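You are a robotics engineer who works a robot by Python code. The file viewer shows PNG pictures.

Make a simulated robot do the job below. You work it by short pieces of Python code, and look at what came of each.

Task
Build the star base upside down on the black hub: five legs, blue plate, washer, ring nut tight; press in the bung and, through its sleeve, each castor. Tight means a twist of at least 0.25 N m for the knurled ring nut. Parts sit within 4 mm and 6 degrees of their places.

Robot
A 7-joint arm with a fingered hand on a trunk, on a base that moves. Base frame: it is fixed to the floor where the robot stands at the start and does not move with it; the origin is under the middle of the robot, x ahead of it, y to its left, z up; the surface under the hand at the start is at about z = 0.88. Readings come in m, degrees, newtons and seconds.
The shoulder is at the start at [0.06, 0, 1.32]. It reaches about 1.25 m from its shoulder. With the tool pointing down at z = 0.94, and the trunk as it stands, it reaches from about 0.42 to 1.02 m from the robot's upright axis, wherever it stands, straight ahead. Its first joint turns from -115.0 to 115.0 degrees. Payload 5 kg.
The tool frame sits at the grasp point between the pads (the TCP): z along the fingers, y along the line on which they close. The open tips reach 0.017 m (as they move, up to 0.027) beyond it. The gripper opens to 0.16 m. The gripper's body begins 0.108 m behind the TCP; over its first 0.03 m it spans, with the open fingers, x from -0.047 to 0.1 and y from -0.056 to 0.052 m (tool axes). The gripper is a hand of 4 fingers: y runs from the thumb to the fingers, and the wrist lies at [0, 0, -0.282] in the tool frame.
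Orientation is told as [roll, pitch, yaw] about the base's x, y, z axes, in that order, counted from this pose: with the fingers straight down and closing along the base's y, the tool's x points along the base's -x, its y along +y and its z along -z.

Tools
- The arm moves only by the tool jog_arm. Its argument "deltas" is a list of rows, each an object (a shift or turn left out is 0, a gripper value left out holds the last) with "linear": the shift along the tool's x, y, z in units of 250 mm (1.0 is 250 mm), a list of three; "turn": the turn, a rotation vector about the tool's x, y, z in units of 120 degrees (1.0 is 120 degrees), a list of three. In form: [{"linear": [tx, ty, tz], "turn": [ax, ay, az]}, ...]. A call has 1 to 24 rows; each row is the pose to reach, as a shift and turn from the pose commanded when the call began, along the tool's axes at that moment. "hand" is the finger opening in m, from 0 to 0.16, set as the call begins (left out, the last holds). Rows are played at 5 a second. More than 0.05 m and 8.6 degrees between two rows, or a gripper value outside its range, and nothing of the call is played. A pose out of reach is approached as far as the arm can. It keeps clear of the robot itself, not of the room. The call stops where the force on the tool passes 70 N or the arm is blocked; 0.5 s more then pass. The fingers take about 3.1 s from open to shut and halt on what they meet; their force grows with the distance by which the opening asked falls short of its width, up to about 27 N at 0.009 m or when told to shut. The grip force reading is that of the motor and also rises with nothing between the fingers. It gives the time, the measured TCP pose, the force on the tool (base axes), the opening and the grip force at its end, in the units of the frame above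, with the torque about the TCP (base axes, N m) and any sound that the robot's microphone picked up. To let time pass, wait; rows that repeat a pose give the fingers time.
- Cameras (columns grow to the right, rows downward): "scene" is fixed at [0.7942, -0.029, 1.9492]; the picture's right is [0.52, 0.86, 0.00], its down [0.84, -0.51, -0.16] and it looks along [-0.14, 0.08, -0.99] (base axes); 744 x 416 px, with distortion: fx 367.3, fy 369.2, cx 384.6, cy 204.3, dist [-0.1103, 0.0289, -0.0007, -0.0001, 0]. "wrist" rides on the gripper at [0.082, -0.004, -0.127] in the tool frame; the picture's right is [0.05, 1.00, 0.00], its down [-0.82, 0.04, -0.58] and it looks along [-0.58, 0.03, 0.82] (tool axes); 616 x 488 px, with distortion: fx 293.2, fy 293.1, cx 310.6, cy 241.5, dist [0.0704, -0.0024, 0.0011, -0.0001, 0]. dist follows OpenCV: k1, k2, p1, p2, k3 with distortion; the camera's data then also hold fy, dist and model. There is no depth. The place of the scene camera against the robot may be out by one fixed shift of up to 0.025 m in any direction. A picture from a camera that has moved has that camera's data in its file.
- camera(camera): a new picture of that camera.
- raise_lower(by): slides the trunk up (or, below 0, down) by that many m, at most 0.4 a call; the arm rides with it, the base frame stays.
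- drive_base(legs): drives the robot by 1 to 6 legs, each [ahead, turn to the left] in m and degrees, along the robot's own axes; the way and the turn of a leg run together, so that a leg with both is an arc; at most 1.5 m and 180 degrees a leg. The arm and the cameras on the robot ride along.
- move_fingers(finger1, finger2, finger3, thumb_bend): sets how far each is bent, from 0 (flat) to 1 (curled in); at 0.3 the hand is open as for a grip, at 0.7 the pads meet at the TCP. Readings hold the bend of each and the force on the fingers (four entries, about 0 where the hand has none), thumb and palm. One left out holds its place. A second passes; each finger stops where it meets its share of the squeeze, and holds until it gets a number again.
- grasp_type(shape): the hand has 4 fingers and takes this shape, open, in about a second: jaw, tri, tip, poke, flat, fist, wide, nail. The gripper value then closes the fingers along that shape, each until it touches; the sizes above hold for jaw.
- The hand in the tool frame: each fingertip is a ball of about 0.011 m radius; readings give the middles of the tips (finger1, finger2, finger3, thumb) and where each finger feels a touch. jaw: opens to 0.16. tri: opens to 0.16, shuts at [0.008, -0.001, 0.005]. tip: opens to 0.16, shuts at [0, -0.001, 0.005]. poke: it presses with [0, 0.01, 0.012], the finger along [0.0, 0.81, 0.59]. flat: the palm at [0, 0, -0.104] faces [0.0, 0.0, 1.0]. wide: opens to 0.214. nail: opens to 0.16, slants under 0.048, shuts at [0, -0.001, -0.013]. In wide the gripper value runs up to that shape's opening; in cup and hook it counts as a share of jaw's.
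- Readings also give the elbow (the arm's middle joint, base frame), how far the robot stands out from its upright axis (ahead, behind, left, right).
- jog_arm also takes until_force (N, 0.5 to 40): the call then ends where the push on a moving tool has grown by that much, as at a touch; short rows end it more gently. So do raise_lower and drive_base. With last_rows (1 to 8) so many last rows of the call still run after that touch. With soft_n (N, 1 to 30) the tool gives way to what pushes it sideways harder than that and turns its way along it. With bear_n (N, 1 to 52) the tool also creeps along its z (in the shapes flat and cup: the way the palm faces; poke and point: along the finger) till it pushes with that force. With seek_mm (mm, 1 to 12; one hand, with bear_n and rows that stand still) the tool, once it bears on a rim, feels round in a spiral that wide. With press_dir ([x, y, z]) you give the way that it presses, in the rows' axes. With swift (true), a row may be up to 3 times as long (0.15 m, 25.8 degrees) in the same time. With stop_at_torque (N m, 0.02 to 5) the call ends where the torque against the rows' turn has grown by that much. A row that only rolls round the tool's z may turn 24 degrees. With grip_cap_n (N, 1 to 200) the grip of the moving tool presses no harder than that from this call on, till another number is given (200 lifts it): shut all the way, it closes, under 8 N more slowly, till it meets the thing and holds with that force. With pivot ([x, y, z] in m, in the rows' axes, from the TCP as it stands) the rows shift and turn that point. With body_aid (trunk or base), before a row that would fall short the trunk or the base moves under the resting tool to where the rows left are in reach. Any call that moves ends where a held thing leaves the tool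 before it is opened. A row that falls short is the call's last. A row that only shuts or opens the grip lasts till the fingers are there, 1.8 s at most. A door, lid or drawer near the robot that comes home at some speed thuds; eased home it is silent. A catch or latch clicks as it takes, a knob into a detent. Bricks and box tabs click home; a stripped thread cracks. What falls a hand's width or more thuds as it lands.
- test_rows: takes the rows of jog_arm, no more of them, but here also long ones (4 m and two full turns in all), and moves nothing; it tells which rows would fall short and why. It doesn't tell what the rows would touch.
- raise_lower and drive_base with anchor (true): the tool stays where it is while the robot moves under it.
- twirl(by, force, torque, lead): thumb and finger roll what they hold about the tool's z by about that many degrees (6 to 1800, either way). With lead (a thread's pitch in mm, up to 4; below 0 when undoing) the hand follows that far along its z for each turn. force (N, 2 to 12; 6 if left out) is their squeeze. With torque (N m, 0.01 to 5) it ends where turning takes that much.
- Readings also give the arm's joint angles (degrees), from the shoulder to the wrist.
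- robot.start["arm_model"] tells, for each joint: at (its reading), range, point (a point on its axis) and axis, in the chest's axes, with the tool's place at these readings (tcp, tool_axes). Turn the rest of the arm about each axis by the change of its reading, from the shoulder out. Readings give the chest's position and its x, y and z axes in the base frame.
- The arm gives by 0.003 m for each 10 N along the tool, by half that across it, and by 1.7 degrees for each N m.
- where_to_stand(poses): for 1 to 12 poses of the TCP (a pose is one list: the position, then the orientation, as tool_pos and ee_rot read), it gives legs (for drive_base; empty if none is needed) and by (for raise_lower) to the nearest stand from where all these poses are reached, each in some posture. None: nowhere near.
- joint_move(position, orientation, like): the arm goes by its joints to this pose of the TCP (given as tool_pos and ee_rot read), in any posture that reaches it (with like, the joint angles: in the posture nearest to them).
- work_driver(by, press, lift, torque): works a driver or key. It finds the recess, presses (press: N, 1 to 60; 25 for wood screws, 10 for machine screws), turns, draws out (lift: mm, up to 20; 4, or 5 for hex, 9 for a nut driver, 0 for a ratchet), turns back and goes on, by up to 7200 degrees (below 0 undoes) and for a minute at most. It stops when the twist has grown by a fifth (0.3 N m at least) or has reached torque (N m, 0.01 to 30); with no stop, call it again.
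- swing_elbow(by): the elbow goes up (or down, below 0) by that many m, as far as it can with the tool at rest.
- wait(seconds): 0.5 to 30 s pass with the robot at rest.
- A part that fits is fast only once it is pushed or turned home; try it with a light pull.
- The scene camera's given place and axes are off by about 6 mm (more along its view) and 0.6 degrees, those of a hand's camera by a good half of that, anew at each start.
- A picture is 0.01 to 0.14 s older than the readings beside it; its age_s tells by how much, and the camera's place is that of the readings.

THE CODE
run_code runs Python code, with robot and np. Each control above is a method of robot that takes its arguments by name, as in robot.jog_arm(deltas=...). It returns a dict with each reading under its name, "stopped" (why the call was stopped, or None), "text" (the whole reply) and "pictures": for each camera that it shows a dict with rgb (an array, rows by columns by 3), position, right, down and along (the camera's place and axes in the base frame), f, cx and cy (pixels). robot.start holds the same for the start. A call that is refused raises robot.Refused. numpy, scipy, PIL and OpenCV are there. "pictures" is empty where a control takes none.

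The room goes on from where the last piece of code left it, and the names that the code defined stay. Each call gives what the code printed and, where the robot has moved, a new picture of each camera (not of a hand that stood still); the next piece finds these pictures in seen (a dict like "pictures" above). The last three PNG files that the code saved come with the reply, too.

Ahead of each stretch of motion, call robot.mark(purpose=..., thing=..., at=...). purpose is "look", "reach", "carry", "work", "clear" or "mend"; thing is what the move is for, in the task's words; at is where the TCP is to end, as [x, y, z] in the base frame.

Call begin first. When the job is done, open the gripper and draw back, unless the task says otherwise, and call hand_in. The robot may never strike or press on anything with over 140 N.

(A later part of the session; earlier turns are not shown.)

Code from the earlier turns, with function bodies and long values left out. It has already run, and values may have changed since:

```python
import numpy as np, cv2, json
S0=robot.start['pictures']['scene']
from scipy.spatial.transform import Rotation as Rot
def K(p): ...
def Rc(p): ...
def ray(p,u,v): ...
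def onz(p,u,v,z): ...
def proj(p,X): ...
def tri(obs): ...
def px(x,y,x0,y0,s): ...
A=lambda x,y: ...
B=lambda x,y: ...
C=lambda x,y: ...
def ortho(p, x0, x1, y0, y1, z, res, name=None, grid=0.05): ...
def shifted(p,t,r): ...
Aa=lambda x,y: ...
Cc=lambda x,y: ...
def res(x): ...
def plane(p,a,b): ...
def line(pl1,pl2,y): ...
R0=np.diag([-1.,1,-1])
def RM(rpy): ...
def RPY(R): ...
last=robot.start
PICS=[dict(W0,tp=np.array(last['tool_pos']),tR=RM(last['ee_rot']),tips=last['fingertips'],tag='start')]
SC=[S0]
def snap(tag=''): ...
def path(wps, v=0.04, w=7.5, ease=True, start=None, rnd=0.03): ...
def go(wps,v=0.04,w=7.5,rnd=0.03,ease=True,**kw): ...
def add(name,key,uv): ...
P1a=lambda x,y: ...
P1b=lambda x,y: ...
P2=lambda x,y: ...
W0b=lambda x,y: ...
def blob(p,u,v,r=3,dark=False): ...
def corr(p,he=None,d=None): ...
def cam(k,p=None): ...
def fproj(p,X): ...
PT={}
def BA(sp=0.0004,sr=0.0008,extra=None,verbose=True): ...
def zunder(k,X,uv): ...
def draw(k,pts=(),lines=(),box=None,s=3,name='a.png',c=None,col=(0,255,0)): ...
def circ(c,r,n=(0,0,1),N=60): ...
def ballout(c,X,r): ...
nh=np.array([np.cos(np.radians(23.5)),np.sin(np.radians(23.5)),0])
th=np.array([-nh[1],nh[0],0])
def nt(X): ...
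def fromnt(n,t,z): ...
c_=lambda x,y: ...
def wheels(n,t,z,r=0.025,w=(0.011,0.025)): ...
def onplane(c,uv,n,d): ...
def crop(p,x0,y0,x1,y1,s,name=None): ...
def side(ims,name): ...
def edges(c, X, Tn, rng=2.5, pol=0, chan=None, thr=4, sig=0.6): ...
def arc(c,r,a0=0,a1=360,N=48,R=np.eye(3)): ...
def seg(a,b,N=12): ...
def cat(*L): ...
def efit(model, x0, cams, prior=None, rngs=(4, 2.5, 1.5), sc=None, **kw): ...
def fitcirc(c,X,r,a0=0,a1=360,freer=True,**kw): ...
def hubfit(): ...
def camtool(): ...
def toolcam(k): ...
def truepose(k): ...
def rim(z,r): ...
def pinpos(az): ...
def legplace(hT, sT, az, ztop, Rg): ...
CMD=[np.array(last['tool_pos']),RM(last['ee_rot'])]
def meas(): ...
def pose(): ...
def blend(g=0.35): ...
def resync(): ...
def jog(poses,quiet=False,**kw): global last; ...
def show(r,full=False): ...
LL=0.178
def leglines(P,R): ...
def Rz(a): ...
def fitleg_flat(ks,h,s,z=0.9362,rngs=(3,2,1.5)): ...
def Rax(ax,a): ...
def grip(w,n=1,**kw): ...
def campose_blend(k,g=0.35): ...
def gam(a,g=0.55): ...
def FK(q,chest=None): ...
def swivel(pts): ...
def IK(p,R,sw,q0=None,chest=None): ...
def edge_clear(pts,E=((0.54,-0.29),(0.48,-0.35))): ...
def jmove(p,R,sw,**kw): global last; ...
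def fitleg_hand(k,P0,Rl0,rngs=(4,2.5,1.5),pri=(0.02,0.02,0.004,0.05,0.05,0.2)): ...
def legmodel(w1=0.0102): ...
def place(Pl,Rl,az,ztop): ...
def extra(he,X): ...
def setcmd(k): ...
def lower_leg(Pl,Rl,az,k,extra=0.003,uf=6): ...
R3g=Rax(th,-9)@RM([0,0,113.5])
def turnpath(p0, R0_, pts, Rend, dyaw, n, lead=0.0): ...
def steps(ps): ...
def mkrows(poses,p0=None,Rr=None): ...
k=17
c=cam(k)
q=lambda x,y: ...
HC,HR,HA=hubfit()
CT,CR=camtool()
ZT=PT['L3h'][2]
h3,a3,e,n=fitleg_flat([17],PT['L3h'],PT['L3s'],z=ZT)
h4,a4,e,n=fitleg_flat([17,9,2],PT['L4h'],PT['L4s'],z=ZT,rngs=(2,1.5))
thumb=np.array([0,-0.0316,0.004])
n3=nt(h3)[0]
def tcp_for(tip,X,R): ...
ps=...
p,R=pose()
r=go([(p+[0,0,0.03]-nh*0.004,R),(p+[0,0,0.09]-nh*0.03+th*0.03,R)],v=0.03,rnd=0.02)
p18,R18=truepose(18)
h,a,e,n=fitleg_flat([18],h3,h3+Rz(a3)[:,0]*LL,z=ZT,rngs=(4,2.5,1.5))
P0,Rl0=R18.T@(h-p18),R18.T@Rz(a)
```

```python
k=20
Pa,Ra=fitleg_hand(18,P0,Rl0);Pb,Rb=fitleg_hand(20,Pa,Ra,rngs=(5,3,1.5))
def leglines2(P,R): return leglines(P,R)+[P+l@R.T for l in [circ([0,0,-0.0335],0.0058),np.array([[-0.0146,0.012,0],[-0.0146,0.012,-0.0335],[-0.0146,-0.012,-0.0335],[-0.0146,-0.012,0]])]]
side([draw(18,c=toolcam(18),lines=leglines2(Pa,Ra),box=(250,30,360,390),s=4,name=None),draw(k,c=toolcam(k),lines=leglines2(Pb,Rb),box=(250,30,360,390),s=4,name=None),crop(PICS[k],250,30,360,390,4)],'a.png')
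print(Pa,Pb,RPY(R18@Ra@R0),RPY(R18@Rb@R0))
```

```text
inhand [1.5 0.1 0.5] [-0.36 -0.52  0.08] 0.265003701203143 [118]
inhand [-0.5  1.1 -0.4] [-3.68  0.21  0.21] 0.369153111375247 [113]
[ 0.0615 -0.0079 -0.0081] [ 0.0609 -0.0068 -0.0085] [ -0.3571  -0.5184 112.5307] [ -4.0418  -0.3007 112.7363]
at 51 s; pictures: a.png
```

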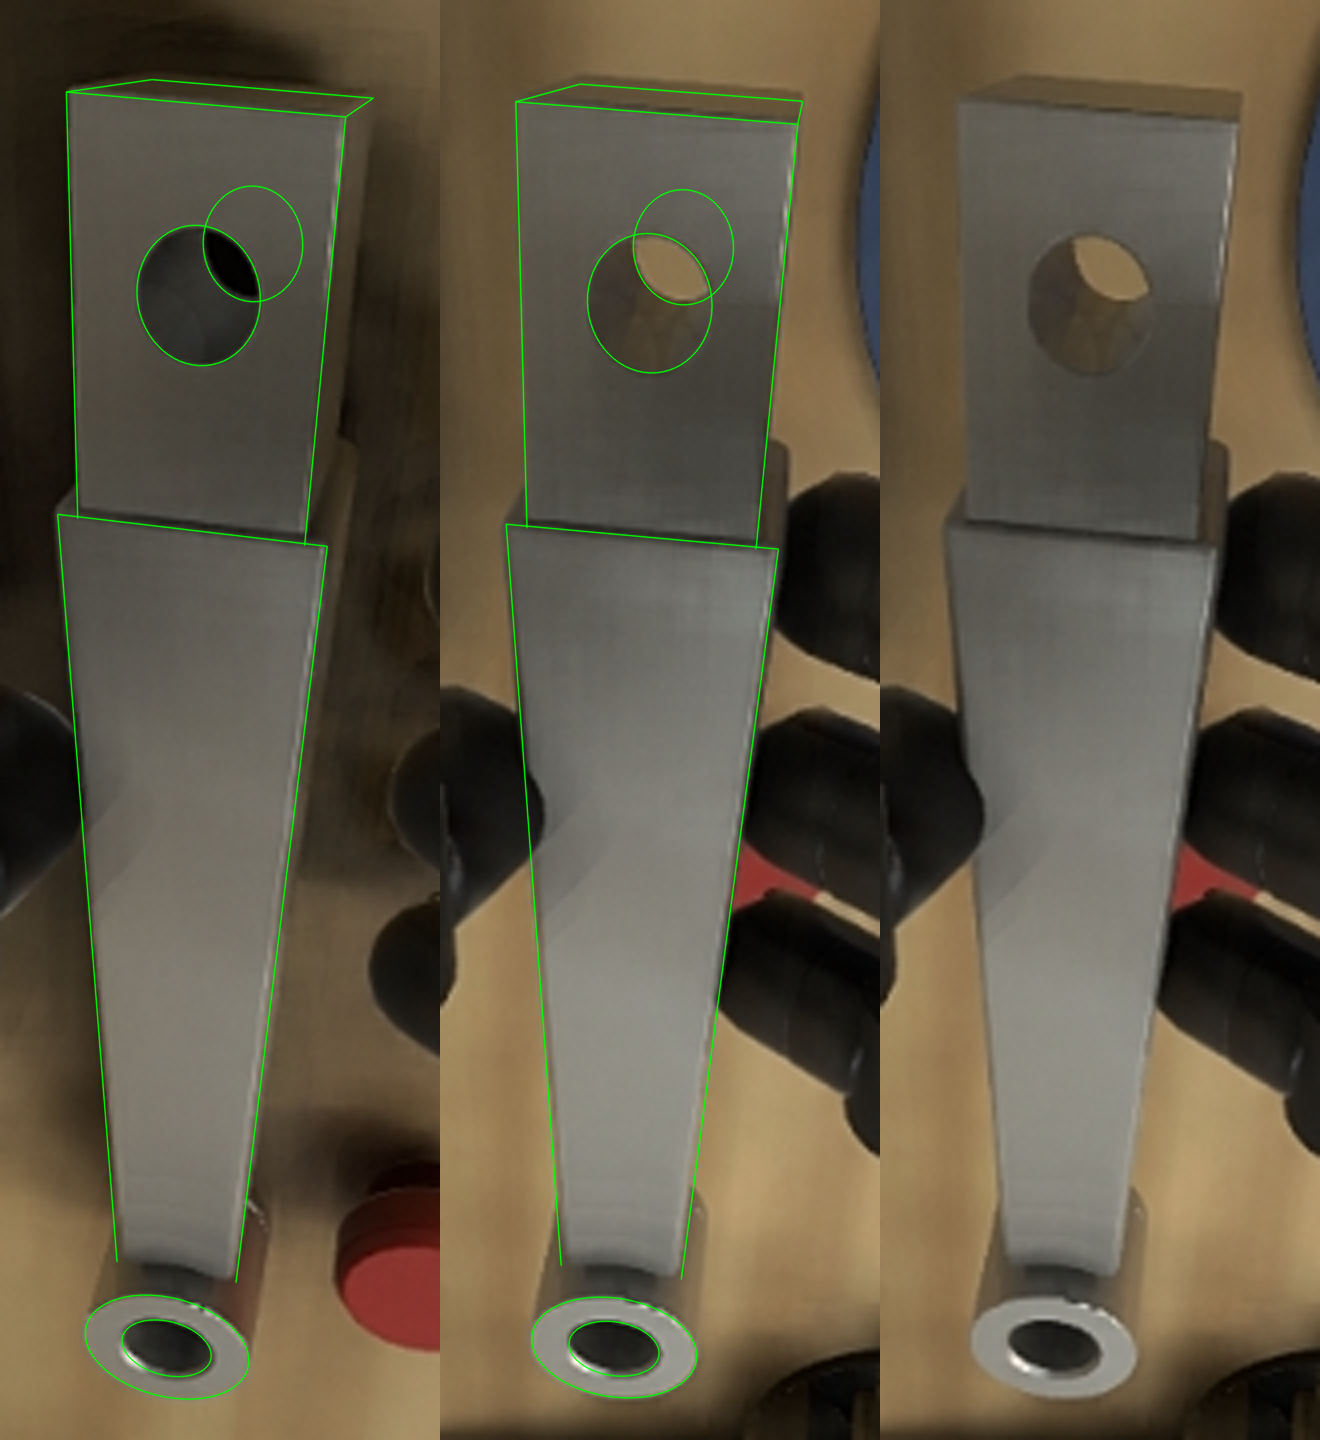

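```python
Pl=Pb;Rl=Rb@Rax([0,1,0],0.4)
setcmd(20);p,R=pose()
pt,Rt=place(Pl,Rl,HA+72,0.982);print(pt,RPY(Rt))
ps=path([(np.array([0.66,0.355,1.025]),Rt),(pt+[0,0,0.02],Rt),(pt,Rt)],v=0.045,rnd=0.03)
t=robot.test_rows(deltas=mkrows(ps))['text'];print(t)
robot.mark(purpose='carry',thing='leg',at=list(pt-[0,0,0.045]))
if t.startswith('every'):
    r=jog(ps);snap('over slot114');k=len(PICS)-1;print(r['elbow'])
    Pb2,Rb2=fitleg_hand(k,Pb,Rb)
    p,R=truepose(k);print(p+R@Pl,pinpos(HA+72))
    draw(k,pts=[pinpos(HA+72*i) for i in range(5)],lines=[rim(ZT,0.0708),circ(pinpos(HA+72),0.003)]+leglines2(p+R@Pb2,R@Rb2),box=(150,0,480,190),s=4)
```

```text
[0.6309 0.3778 0.973 ] [ -5.4462  -0.0232 114.0718]
every row is in reach
fingertips at the last pose, as now bent (base frame): [[0.629, 0.342, 0.968], [0.618, 0.369, 0.969], [0.606, 0.397, 0.968], [0.658, 0.388, 0.975]]
t=53.7 tool_pos=[0.6323, 0.3752, 0.9758] ee_rot=[-5.2, -0.3, 114.4] wrist_force=[-0.2, -0.3, -2.4] wrist_torque=[-0.05, -0.01, 0.02] width=0.0235 grip_force=27.3 finger forces=[9.3, 6.9, 8.2, 0.1, 24.5, 0.1] STOP: None
   ['touch: [[0.031, 0.0091, 0.0072], [-0.0004, 0.0076, 0.0072], [-0.0298, 0.0071, 0.0073], [0.0001, -0.0197, 0.003]]', 'joint angles: [-76.1, 69.5, -62.9, 103.8, 78.6, 56.6, 135.0]', "joints allow a turn about the tool's z of: [30.0, -360.0]", 'stops so far: 1']
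   err mm [ 1.4 -2.6  2.8]
pic 21 over slot114
[0.209, 0.4546, 1.4752]
inhand [ 0.  -0.2 -0.7] [-0.18  0.38  0.12] 0.2561704727932649 [116]
[0.6601 0.3232 0.9843] [0.6612 0.3246 0.9301]
at 54 s; pictures: scene, wrist, a.png
```

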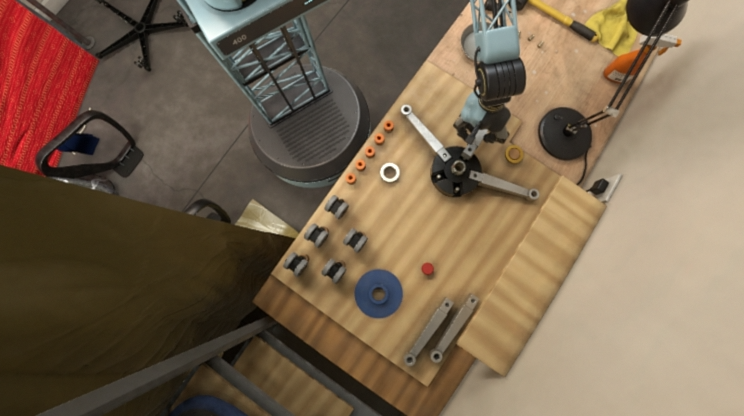

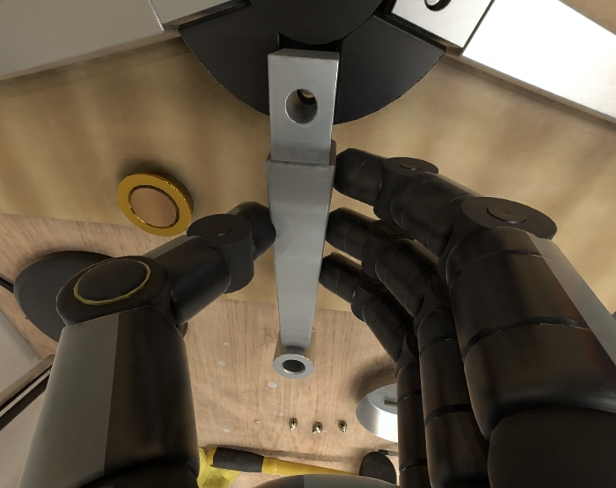

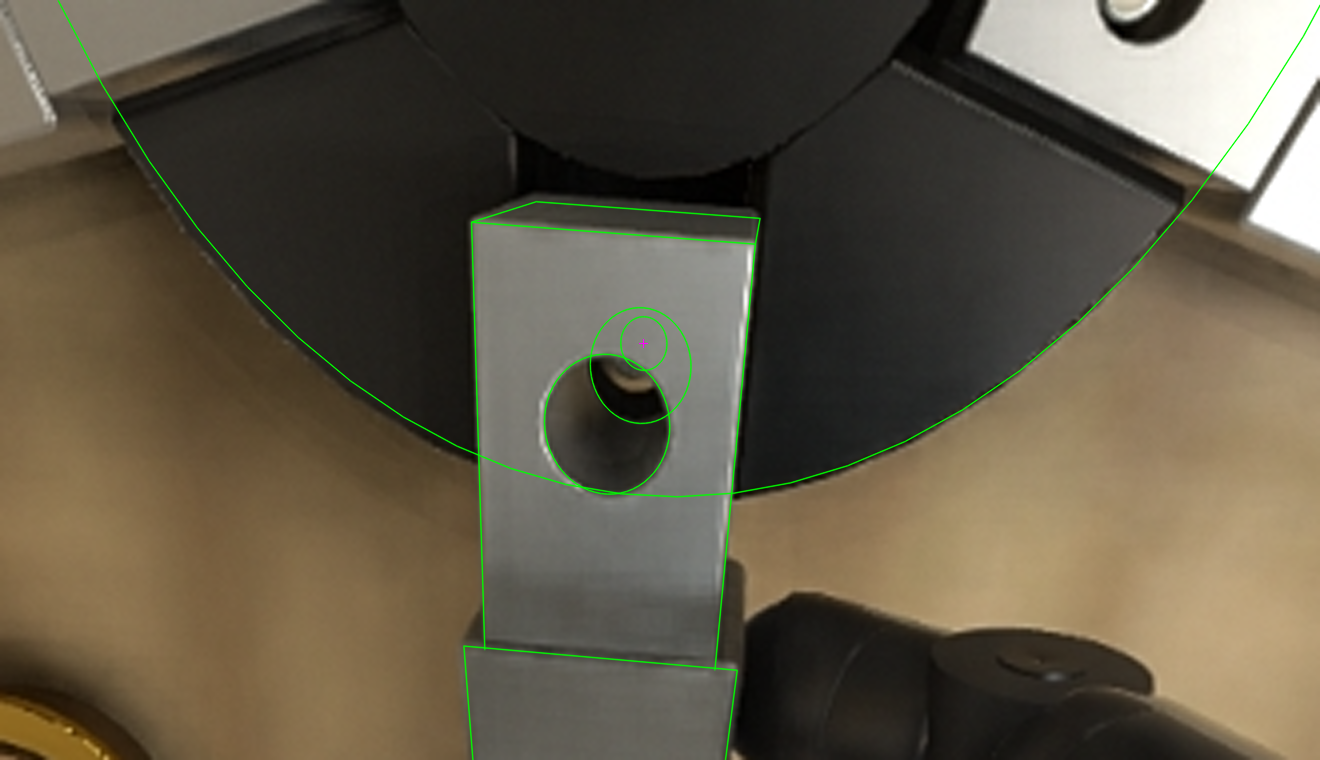

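```python
SC.append(seen['scene'])
def hubrim(x,i=0,rr=None,z=None):
    z=ZT-0.0007 if z is None else z
    return cat(*[arc([x[0],x[1],z],rr or x[2],HA+72*j+15,HA+72*j+57,16) for j in range(5)])
for k in (0,6,8,21):
    x,e,n=efit(hubrim,[HC[0],HC[1],0.071],[cam(k)],prior=[.002,.002,.002],rngs=(3,2,1.5),thr=10);print(k,x,e,n)
x,e,n=efit(lambda x,i:hubrim(x,rr=0.0712),[HC[0],HC[1]],[cam(21)],prior=[.01,.01],rngs=(3,2,1.5),thr=10);print(x-HC[:2],e,n)
def lower_leg(Pl,Rl,az,k,off=(0,0),extra=0.003,uf=6):
    setcmd(k);p,R=pose()
    pt,Rt=place(Pl,Rl,az,ZT);pt[:2]+=off;print('corr mm',np.round((pt-p)*1000,1),Rot.from_matrix(Rt@R.T).as_rotvec(degrees=True))
    robot.mark(purpose='carry',thing='leg',at=list(pt))
    H=p[2]-pt[2];zs=np.arange(H-0.004,0.004,-0.005).tolist()+[0.002,-0.001,-extra]
    return jog([(pt+[0,0,z],Rt) for z in zs],until_force=uf)
r=lower_leg(Pb2,Rb2@Rax([0,1,0],0.2),HA+72,21,off=np.clip(x-HC[:2],-0.001,0.001))
snap('in slot114')
```

```text
0 [0.6829 0.2752 0.0712] 0.11716756808157092 [80]
6 [0.6838 0.2756 0.071 ] 0.12452156069164858 [21]
8 [0.6839 0.2759 0.0699] 0.27489413935383045 [21]
21 [0.6833 0.2761 0.0712] 0.14354885822223176 [30]
[0.0005 0.0009] 0.14040908134492136 [30]
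corr mm [  1.7   2.5 -48.7] [-0.0883 -0.1726 -0.3104]
t=56.3 tool_pos=[0.6329, 0.3797, 0.9261] ee_rot=[-5.6, -0.3, 114.1] wrist_force=[-0.1, -1.0, 0.9] wrist_torque=[0.0, 0.11, 0.01] width=0.0229 grip_force=27.1 finger forces=[9.7, 7.6, 8.7, 0.0, 24.9, 0.0] STOP: None
   ['touch: [[0.0302, 0.0089, 0.0066], [-0.0003, 0.0078, 0.007], [-0.0299, 0.0074, 0.0066], [-0.0008, -0.0195, 0.0034]]', 'joint angles: [-74.8, 72.9, -59.6, 102.5, 82.5, 53.8, 133.9]', "joints allow a turn about the tool's z of: [30.0, -360.0]", 'stops so far: 1']
   err mm [1.6 0.9 2.2]
pic 22 in slot114
at 56 s; pictures: scene, wrist
```

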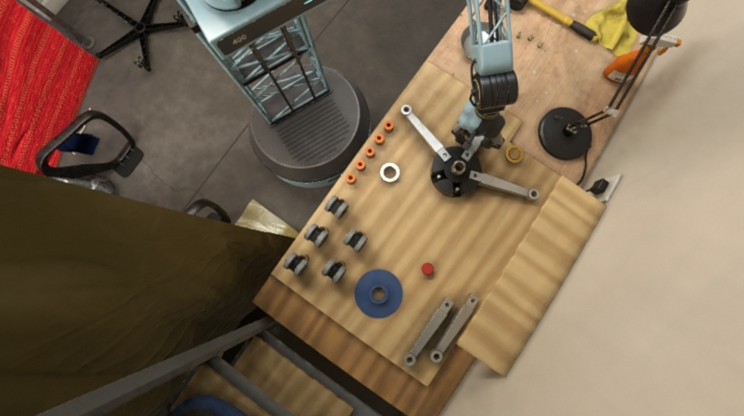

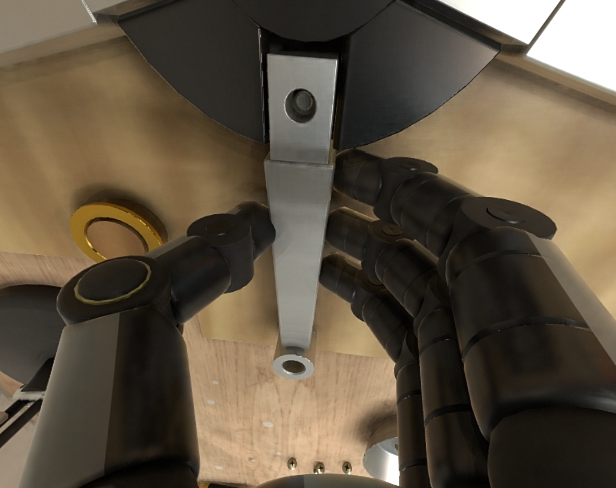

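```python
SC.append(seen['scene'])
cS=cam('S')
# shelf lines by edge fit in scene + wrist pictures 0, 1
def shelf(x,i):
    n0,z,t0,a,zb=x
    P=lambda n,t,z:fromnt(n+a*(t+0.2),t,z)
    if i==0: return cat(seg(P(n0,-0.38,z),P(n0,0.04,z),30),seg(P(n0+0.01,t0,z),P(n0+0.11,t0,z),8))
    t1,t2=((-0.26,0.02),(-0.31,-0.08))[i-1]
    return cat(seg(P(n0,t1,z),P(n0,t2,z),20),seg(P(n0,t1,zb),P(n0,t2,zb),20))
x,e,n=efit(shelf,[0.950,1.105,-0.403,0,1.088],[cS,cam(0),cam(1)],rngs=(3,2,1.5),thr=2);print(x,e,n)
SH=x
Ls=[np.array([fromnt(x[0],t,x[1]) for t in np.linspace(x[2],0.06,30)]),np.array([fromnt(x[0],t,x[4]) for t in np.linspace(x[2],0.06,30)]),np.array([fromnt(x[0],x[2],x[1]),fromnt(1.08,x[2],x[1])])]
side([draw(0,lines=Ls,box=(150,290,470,488),s=2,name=None),draw(1,lines=Ls,box=(150,290,470,488),s=2,name=None),draw('S',lines=Ls,box=(440,150,620,390),s=3,name=None)],'a.png')
print('left end',nt(onz(cS,*Aa(727,705),x[1])))
def handlines(p,R):
    L=[circ([0,0,z],r) for z,r in((-0.167,0.04),(-0.2,0.04))]
    for z in(-0.108,-0.167): L.append(np.array([[.047,.052,z],[-.047,.052,z],[-.047,-.056,z],[.047,-.056,z],[.047,.052,z]]))
    return [p+l@R.T for l in L]
a1=draw('S',c=cam('S',S0),lines=handlines(PICS[0]['tp'],PICS[0]['tR']),box=(430,70,550,190),s=7,name=None)
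a2=draw('S',c=cam('S',SC[-1]),lines=handlines(PICS[22]['tp'],PICS[22]['tR']),box=(430,50,550,170),s=7,name=None)
side([a1,a2],'b.png')
```

```text
[ 0.952   1.1037 -0.4051 -0.0074  1.0915] 0.2843929841508008 [35, 40, 40]
left end [0.952  0.0607 1.1037]
at 56 s; pictures: a.png, b.png
```

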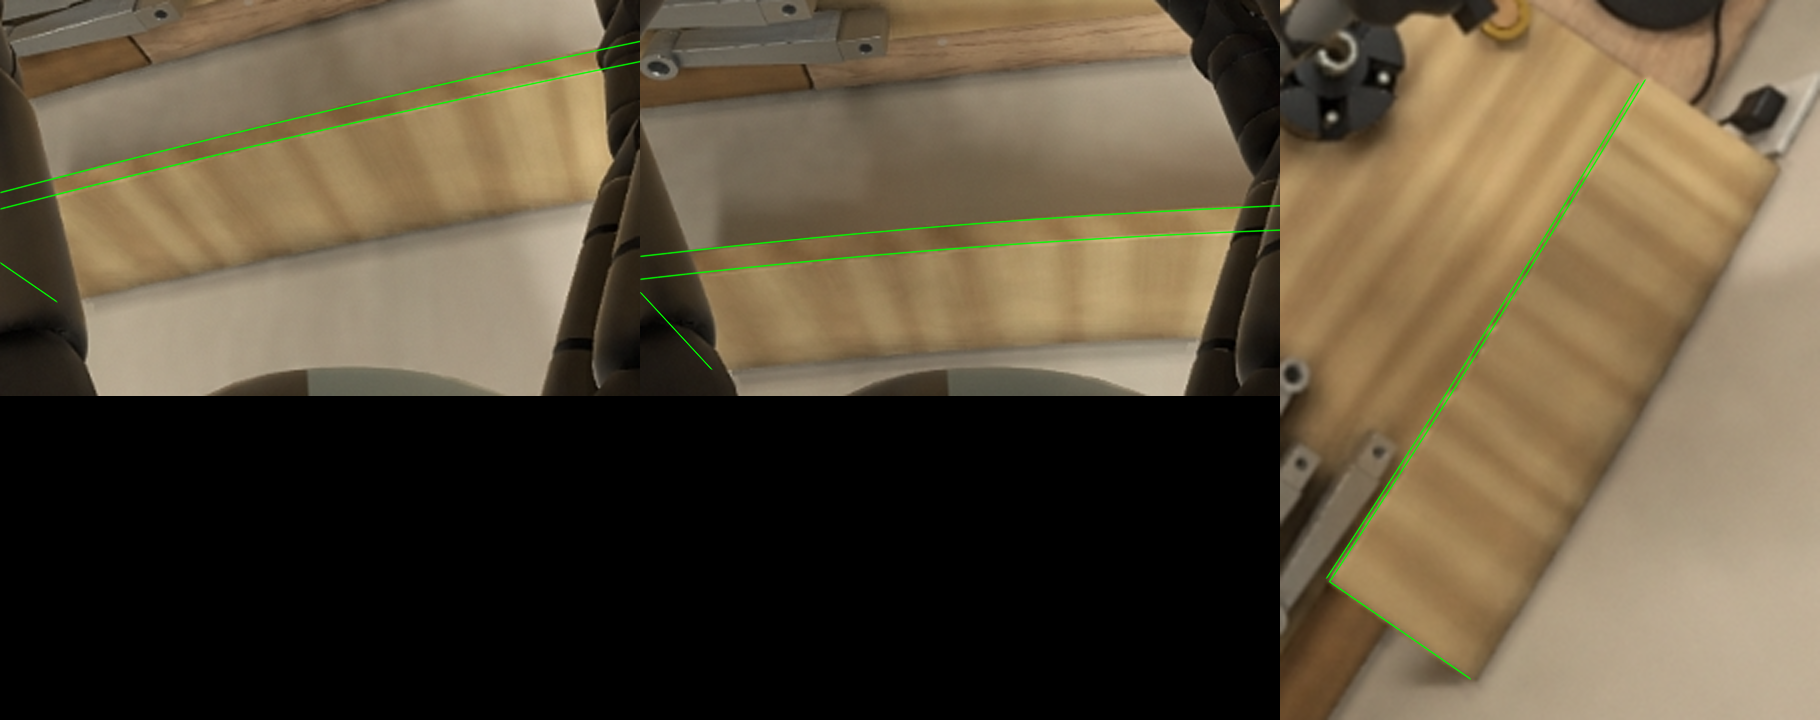

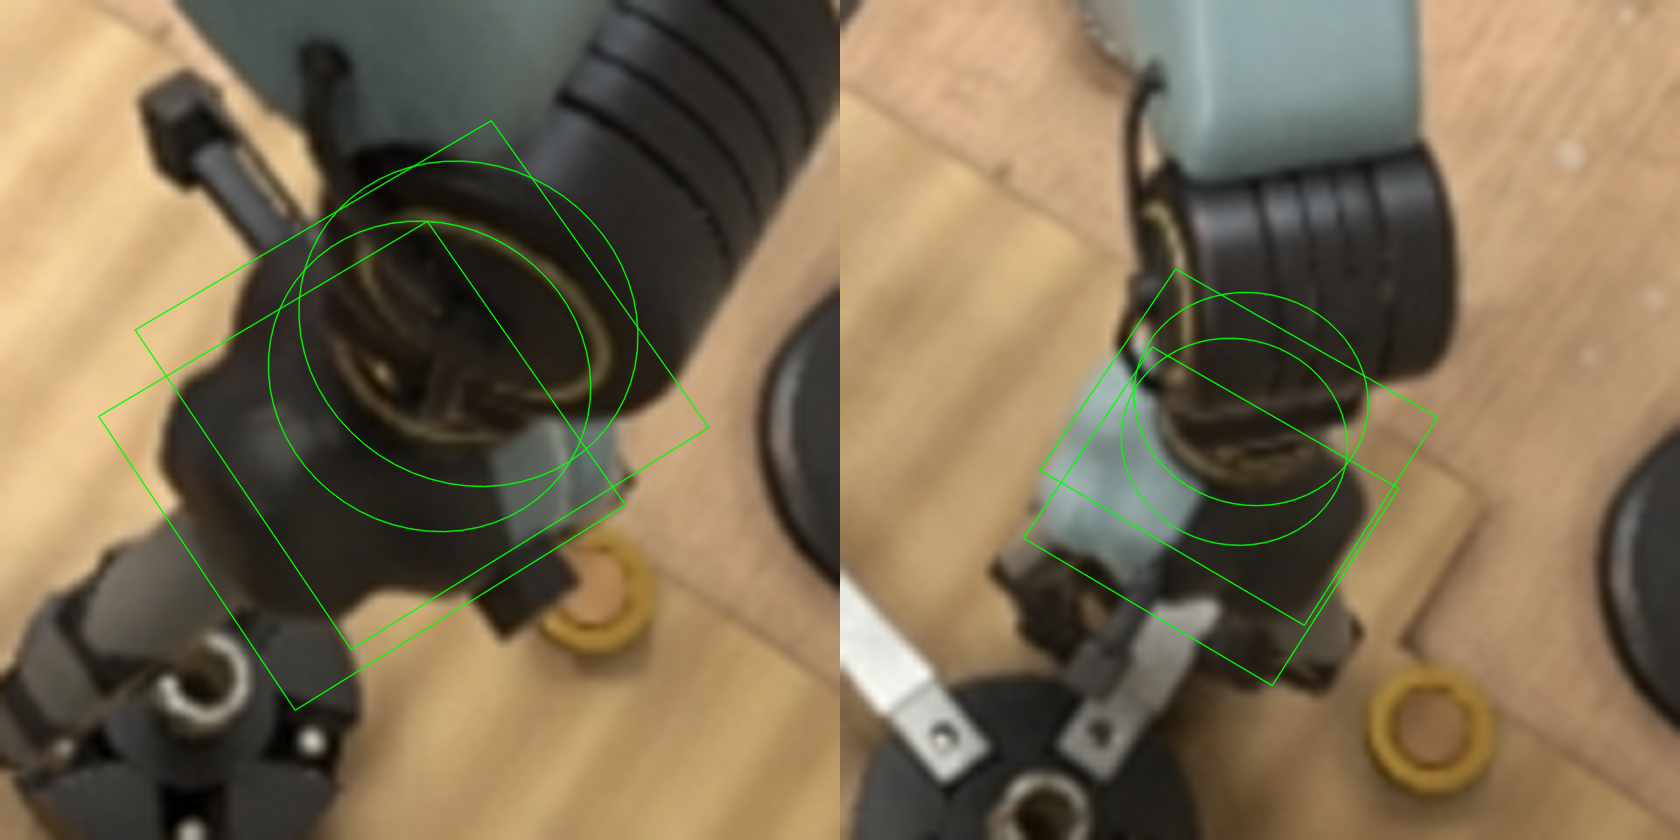

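```python
def shelf_clear(p,R):
    # smallest distance of a coarse hand model from the shelf
    g=np.array([[x,y,z] for x in np.linspace(-.05,.05,5) for y in np.linspace(-.057,.055,5) for z in np.linspace(-.167,-.108,7)]+
      [[r*np.cos(a),r*np.sin(a),z] for r,zs in((0.04,np.linspace(-.23,-.167,7)),(0.075,np.linspace(-.32,-.24,5))) for z in zs for a in np.linspace(0,6.28,16)]+
      [[x,y,z] for x in(.06,.08,.1) for y in(-.02,.015) for z in(-.145,-.13,-.11)]+
      [[x,y,z] for x in(-.045,0,.045) for y,z in((.075,-.06),(.07,-.075),(.06,-.09))]+[[x,y,z] for x in(-.018,.018) for y,z in((-.085,-.06),(-.078,-.08),(-.067,-.095))])
    X=p+g@R.T;Q=np.stack([X@nh,X@th,X[:,2]],1)
    lo=np.array([0.952,-0.405,1.0915]);hi=np.array([1.09,0.061,1.104])
    d=np.maximum(lo-Q,Q-hi);return float(np.min(np.where(d.max(1)>0,np.linalg.norm(np.clip(d,0,None),axis=1),d.max(1))))
p,R=pose()
robot.mark(purpose='clear',thing='leg',at=list(p+[0,0,0.06]))
r=jog([(p,R),(p,R)],hand=0.04)
snap('released3')
resync();p,R=pose()
R4g=Rax(th,-9)@RM([0,0,113.7])
hov=fromnt(0.872,-0.42,0.972)
ps=path([(p+[0,0,0.10],R),(fromnt(0.80,-0.36,1.02),R4g),(hov,R4g)],v=0.047,rnd=0.04)
print(len(ps),steps(ps),min(shelf_clear(*q) for q in ps))
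t=robot.test_rows(deltas=mkrows(ps))['text'];print(t)
robot.mark(purpose='reach',thing='leg',at=list(fromnt(0.911,-0.42,0.925)))
if t.startswith('every'):
    r=jog(ps);snap('hover4');k=len(PICS)-1
    h4,a4,e,n=fitleg_flat([k],h4,h4+Rz(a4)[:,0]*LL,z=ZT);print(nt(h4),a4,e,n)
    h5,a5,e,n=fitleg_flat([k,17,20],PT['L5h'],PT['L5s'],z=ZT);print(nt(h5),a5,e,n)
    draw(k,lines=leglines(h4,Rz(a4))+leglines(h5,Rz(a5)),box=(50,0,400,400),s=3)
```

```text
t=58.2 tool_pos=[0.6341, 0.3796, 0.9247] ee_rot=[-5.6, -0.4, 114.0] wrist_force=[0.1, 0.6, 0.4] wrist_torque=[-0.03, 0.0, 0.0] width=0.0402 grip_force=0.1 finger forces=[0.0, 0.1, 0.1, 0.1, 0.1, 0.0] STOP: None
   ['mean force: [-0.22, -0.4, 0.68]', 'joint angles: [-74.7, 72.9, -59.4, 102.4, 82.7, 53.7, 133.7]', "joints allow a turn about the tool's z of: [30.0, -360.0]", 'stops so far: 1']
   err mm [2.2 0.5 0.1]
pic 23 released3
16 (np.float64(0.0457867340806904), np.float64(0.3423903551189756)) 0.03227859555332027
every row is in reach
fingertips at the last pose, as now bent (base frame): [[0.951, -0.078, 0.963], [0.94, -0.05, 0.964], [0.927, -0.023, 0.962], [0.997, -0.025, 0.975]]
t=61.9 tool_pos=[0.966, -0.038, 0.9749] ee_rot=[-8.6, 0.2, 113.7] wrist_force=[0.9, 0.1, 0.2] wrist_torque=[0.0, -0.01, 0.03] width=0.0396 grip_force=0.1 finger forces=[0.1, 0.0, 0.1, 0.0, 0.0, 0.0] STOP: None
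   ['joint angles: [-22.3, 80.8, -63.3, 61.0, 75.8, 67.2, 120.7]', "joints allow a turn about the tool's z of: [50.0, -340.0]", 'stops so far: 1']
   err mm [-1.2 -0.5  2.9]
pic 24 hover4
[ 0.9202 -0.3448  0.9364] -66.30096102855015 0.30238393238539385 [58]
[ 0.973  -0.297   0.9364] -66.36708756583849 0.5757119143795932 [46, 54, 54]
at 62 s; pictures: scene, wrist, a.png
```

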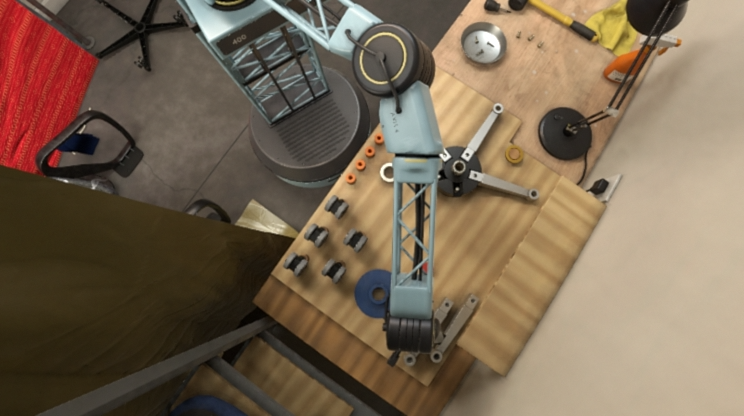

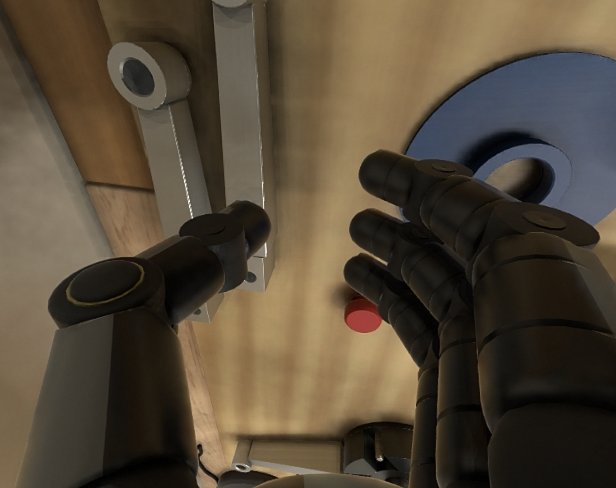

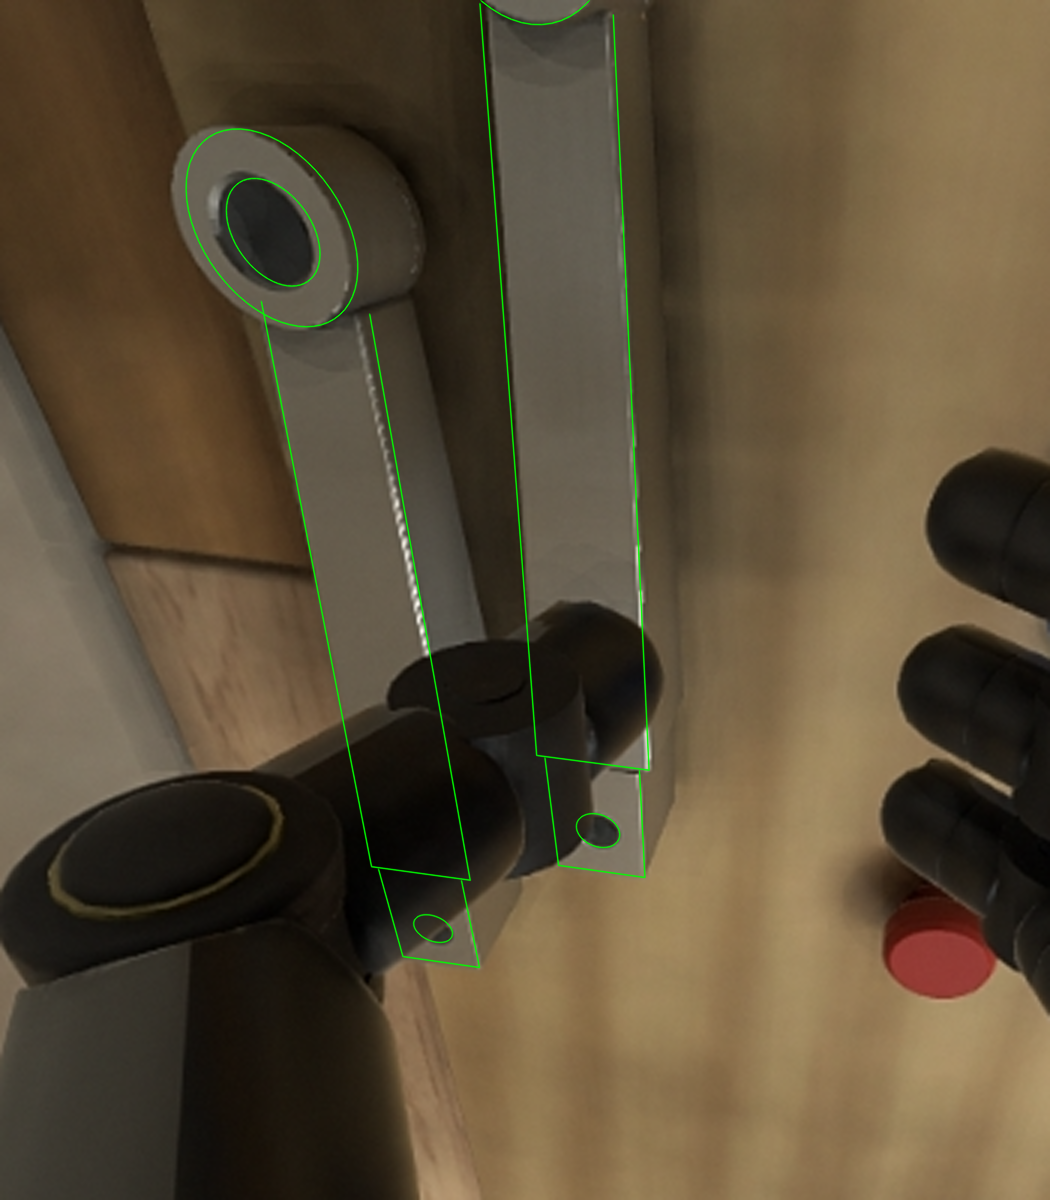

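```python
setcmd(24)
R4g=Rax(th,-8)@RM([0,0,113.7])
thumb=np.array(last['fingertips'][3]);thumb=np.array([0,-0.0328,0.004])
n4=nt(h4)[0]+0.0003
ps=[(tcp_for(thumb,fromnt(n4+dn,-0.421,z),R4g),R4g) for dn,z in[(-0.008,0.967),(0.006,0.959),(0.018,0.953),(0.0245,0.947),(0.026,0.940),(0.026,0.934),(0.026,0.929),(0.0255,0.9255)]]
print([round(shelf_clear(*q),3) for q in ps]);t=robot.test_rows(deltas=mkrows(ps))['text'];print(t)
robot.mark(purpose='reach',thing='leg',at=list(ps[-1][0]))
if t.startswith('every'):
    r=jog(ps,until_force=5);snap('at leg4')
```

```text
[0.029, 0.02, 0.009, 0.003, 0.003, 0.004, 0.004, 0.006]
every row is in reach
fingertips at the last pose, as now bent (base frame): [[0.993, -0.062, 0.913], [0.981, -0.035, 0.914], [0.969, -0.008, 0.913], [1.038, -0.01, 0.925]]
t=65.5 tool_pos=[1.0066, -0.0228, 0.9251] ee_rot=[-8.1, 0.2, 113.6] wrist_force=[-0.9, 1.1, 0.2] wrist_torque=[0.0, 0.03, -0.01] width=0.0396 grip_force=0.1 finger forces=[0.1, 0.0, 0.0, 0.0, 0.1, 0.0] STOP: None
   ['joint angles: [-17.2, 87.7, -63.8, 45.5, 75.8, 67.9, 129.6]', "joints allow a turn about the tool's z of: [40.0, -310.0]", 'stops so far: 1']
   err mm [ 1.5 -0.6  0.2]
pic 25 at leg4
at 66 s; pictures: scene, wrist
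```

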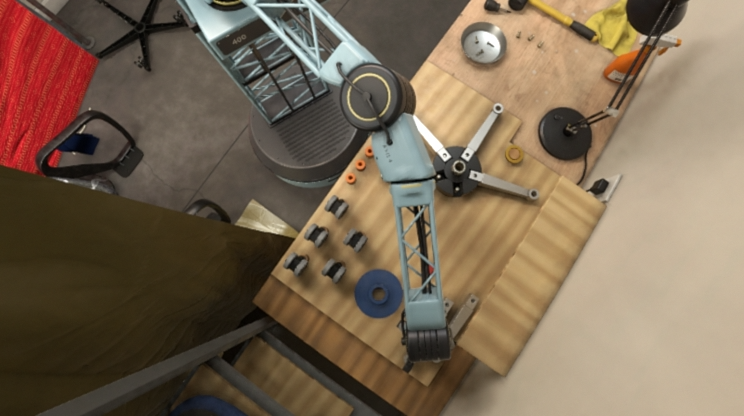

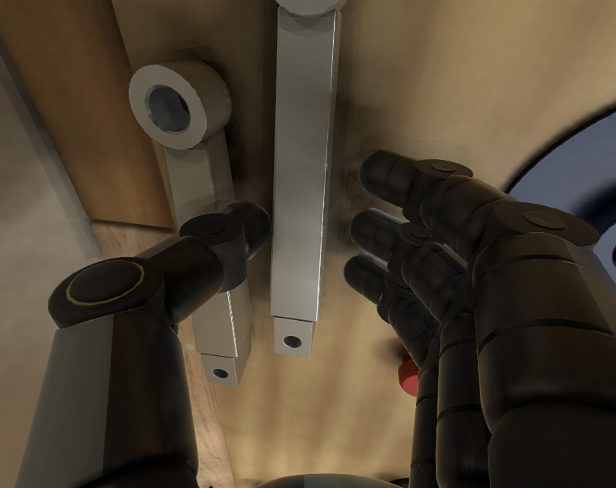

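```python
r=grip(0.0,n=2)
p,R=pose()
robot.mark(purpose='carry',thing='leg',at=[0.795,0.209,0.925])
ps=path([(p+[0,0,0.018]-nh*0.010,R),(p+[0,0,0.065]-nh*0.065+th*0.03,R)],v=0.028,rnd=0.012)
print([round(shelf_clear(*q),3) for q in ps])
r=jog(ps);snap('lift4');k=len(PICS)-1
p25,R25=truepose(25)
h,a,e,n=fitleg_flat([25],h4,h4+Rz(a4)[:,0]*LL,z=ZT,rngs=(4,2.5,1.5));print(nt(h),a,e,n)
P0,Rl0=R25.T@(h-p25),R25.T@Rz(a)
Pa,Ra=fitleg_hand(25,P0,Rl0);Pb,Rb=fitleg_hand(k,Pa,Ra,rngs=(6,3,1.5))
side([draw(25,c=toolcam(25),lines=leglines2(Pa,Ra),box=(250,0,360,370),s=4,name=None),draw(k,c=toolcam(k),lines=leglines2(Pb,Rb),box=(250,0,360,370),s=4,name=None),crop(PICS[k],250,0,360,370,4)],'a.png')
```

```text
t=67.2 tool_pos=[1.0064, -0.023, 0.9252] ee_rot=[-8.0, 0.2, 113.6] wrist_force=[-1.1, 0.2, 0.1] wrist_torque=[-0.06, 0.02, -0.08] width=0.0224 grip_force=27.2 finger forces=[8.3, 6.8, 6.3, 0.0, 20.5, 0.0] STOP: None
   ['mean force: [-0.19, -0.16, 0.22]', 'touch: [[0.0303, 0.0052, 0.0067], [0.0001, 0.0065, 0.007], [-0.0315, 0.0078, 0.0068], [0.0, -0.0202, 0.004]]', 'joint angles: [-17.2, 87.8, -63.8, 45.4, 75.7, 67.9, 129.7]', "joints allow a turn about the tool's z of: [40.0, -310.0]", 'stops so far: 1']
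   err mm [ 0.8 -0.6  0.2]
   tips [[0.0298, 0.0127, 0.0056], [0.0001, 0.0158, 0.0069], [-0.0297, 0.0162, 0.0059], [0.0001, -0.0291, 0.0039]]
[0.009, 0.021, 0.032, 0.034, 0.039]
t=68.7 tool_pos=[0.9346, -0.0201, 0.9894] ee_rot=[-8.3, 0.0, 113.5] wrist_force=[0.1, 0.8, -2.4] wrist_torque=[0.02, 0.05, 0.0] width=0.0223 grip_force=26.7 finger forces=[8.6, 7.6, 7.7, 0.0, 23.7, 0.0] STOP: None
   ['touch: [[0.0303, 0.005, 0.0068], [-0.0001, 0.0071, 0.0078], [-0.0308, 0.0082, 0.0061], [-0.0002, -0.0205, 0.0029]]', 'joint angles: [-26.8, 77.8, -63.7, 69.1, 75.9, 66.5, 117.8]', "joints allow a turn about the tool's z of: [50.0, -350.0]", 'stops so far: 1']
   err mm [ 0.3  0.9 -0.6]
pic 26 lift4
[ 0.9204 -0.3445  0.9364] -66.35278385337593 0.26601120728773 [79]
inhand [-0.2  0.   0.3] [-0.1  -0.5  -0.09] 0.2373772659645772 [79]
inhand [-0.3  0.9 -0.8] [2.66 0.07 0.74] 0.1763792577115938 [78]
at 69 s; pictures: scene, wrist, a.png
```

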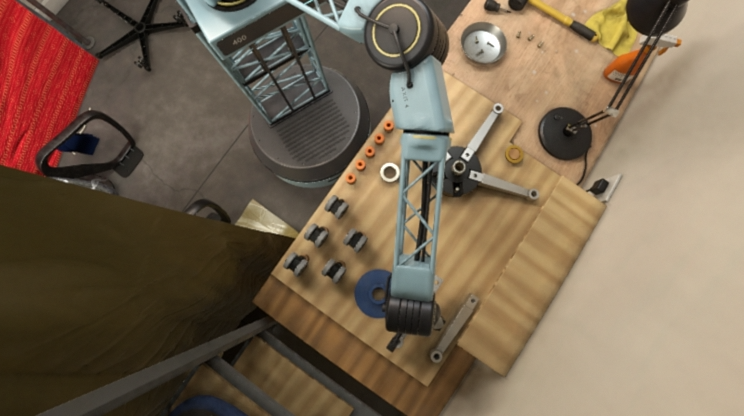

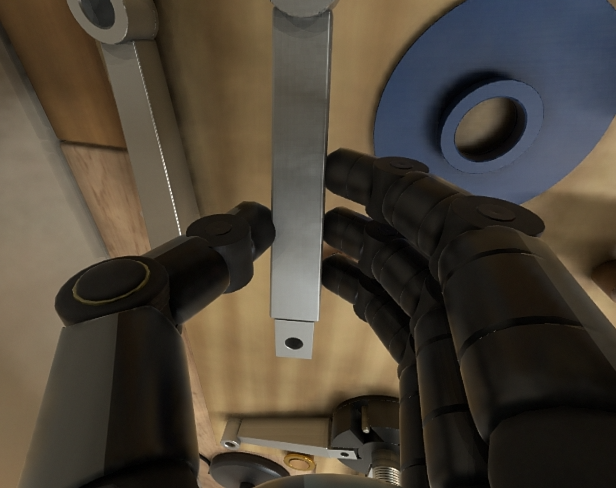

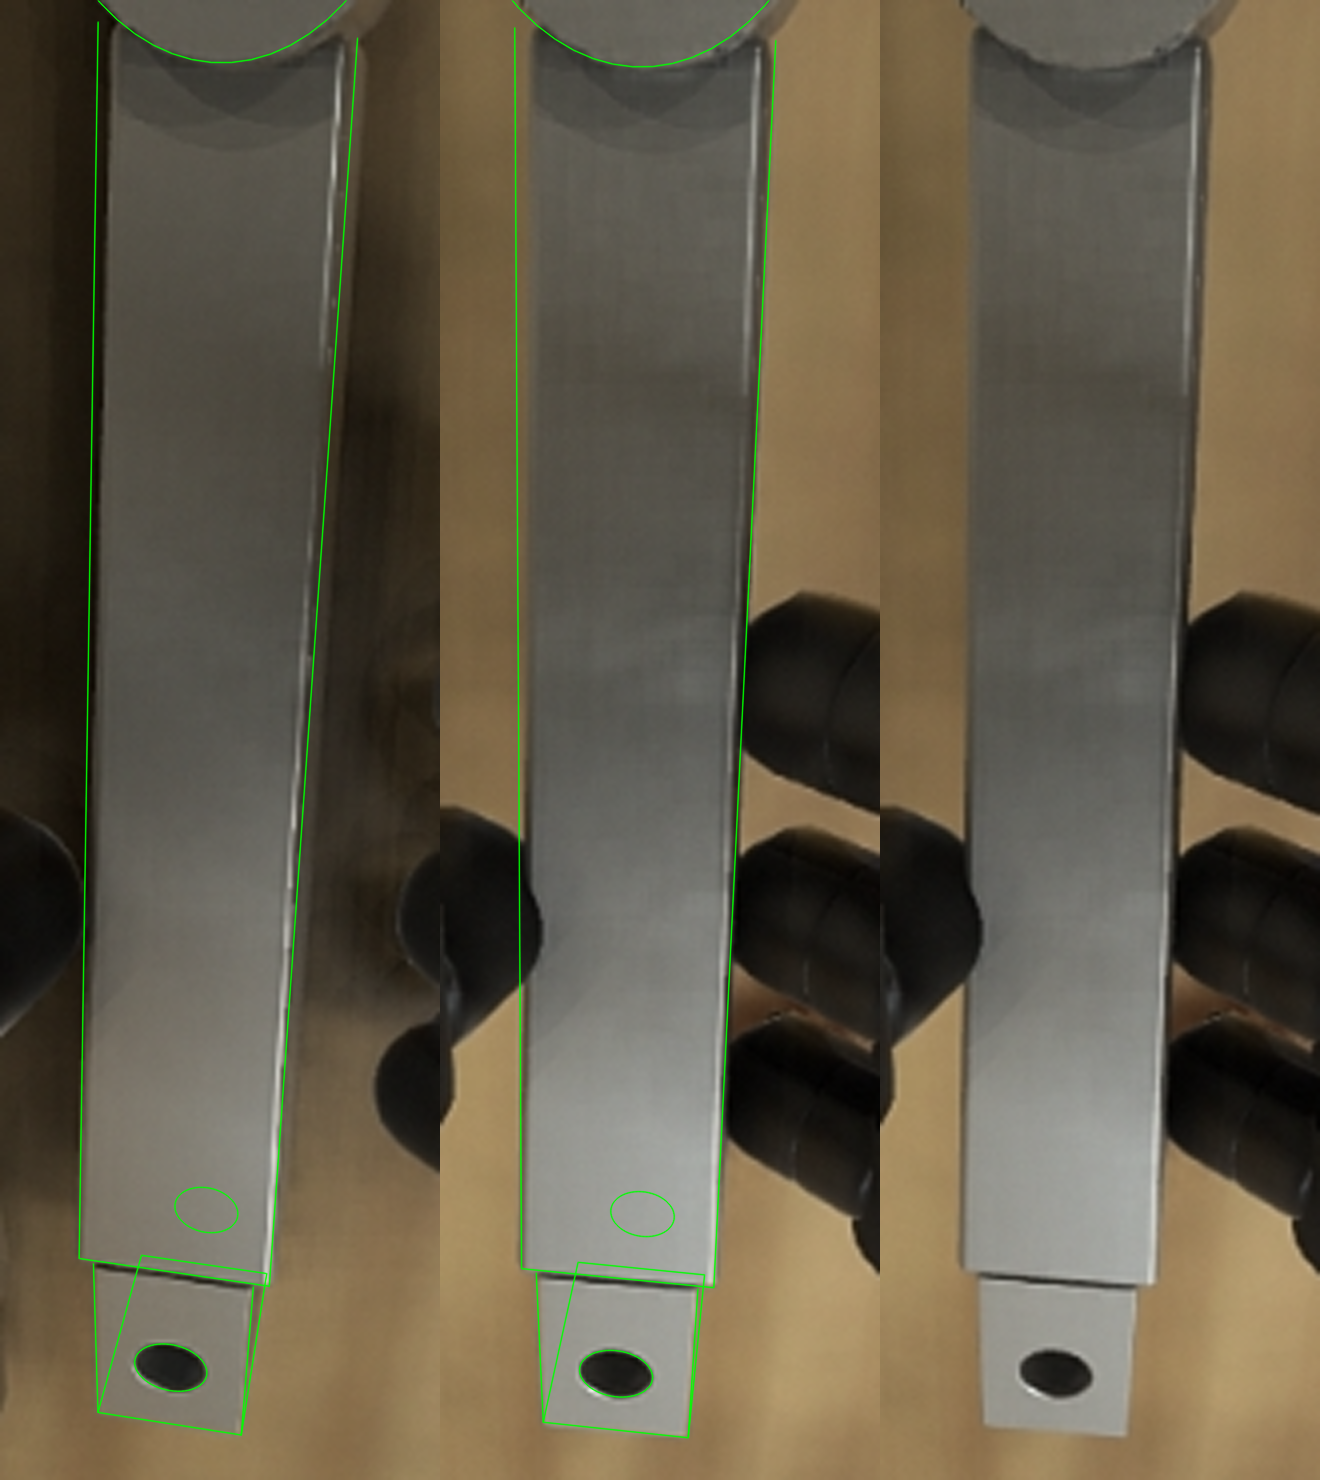

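```python
Pl=P0+(Pb-Pa);Rl=Rb@Ra.T@Rl0
PA,RA=Pa,Ra
setcmd(26);p,R=pose()
pt,Rt=place(Pl,Rl,HA+288,0.982);print(pt,RPY(Rt))
ps=path([(pt+[0.012,-0.02,0.018],Rt),(pt,Rt)],v=0.04,rnd=0.025)
print(min(shelf_clear(*q) for q in ps))
t=robot.test_rows(deltas=mkrows(ps))['text'];print(t)
robot.mark(purpose='carry',thing='leg',at=list(pt-[0,0,0.045]))
if t.startswith('every'):
    r=jog(ps);snap('over slot330');k=len(PICS)-1
    Pb2,Rb2=fitleg_hand(k,Pb,Rb)
    p,R=truepose(k);print(p+R@Pl,pinpos(HA+288))
    draw(k,pts=[pinpos(HA+72*i) for i in range(5)]+[PT['l42h'],PT['hubtop']],lines=[rim(ZT-0.0007,0.0712),circ(PT['hubtop'],0.0135)],box=(190,280,420,440),s=6)
```

```text
[0.7916 0.2027 0.9695] [ -5.4382   0.224  148.8591]
0.04195266611167418
every row is in reach
fingertips at the last pose, as now bent (base frame): [[0.813, 0.175, 0.963], [0.787, 0.189, 0.962], [0.76, 0.204, 0.963], [0.81, 0.227, 0.97]]
t=70.8 tool_pos=[0.7937, 0.2025, 0.972] ee_rot=[-5.5, 0.2, 148.9] wrist_force=[-0.4, -0.5, -2.0] wrist_torque=[-0.01, 0.0, 0.02] width=0.0223 grip_force=26.4 finger forces=[8.5, 7.5, 7.6, 0.1, 23.5, 0.0] STOP: None
   ['touch: [[0.0303, 0.0049, 0.0071], [-0.0001, 0.0067, 0.0066], [-0.0312, 0.0082, 0.0058], [0.0004, -0.0199, 0.0032]]', 'joint angles: [-49.6, 70.9, -59.1, 89.4, 74.0, 60.9, 89.6]', "joints allow a turn about the tool's z of: [80.0, -350.0]", 'stops so far: 1']
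   err mm [ 2.1 -0.2  2.5]
pic 27 over slot330
inhand [ 0.4  0.1 -0.1] [-0.13  2.51  0.14] 0.20659205274862724 [74]
[0.7285 0.2466 0.9842] [0.7294 0.2478 0.9301]
at 71 s; pictures: scene, wrist, a.png
```

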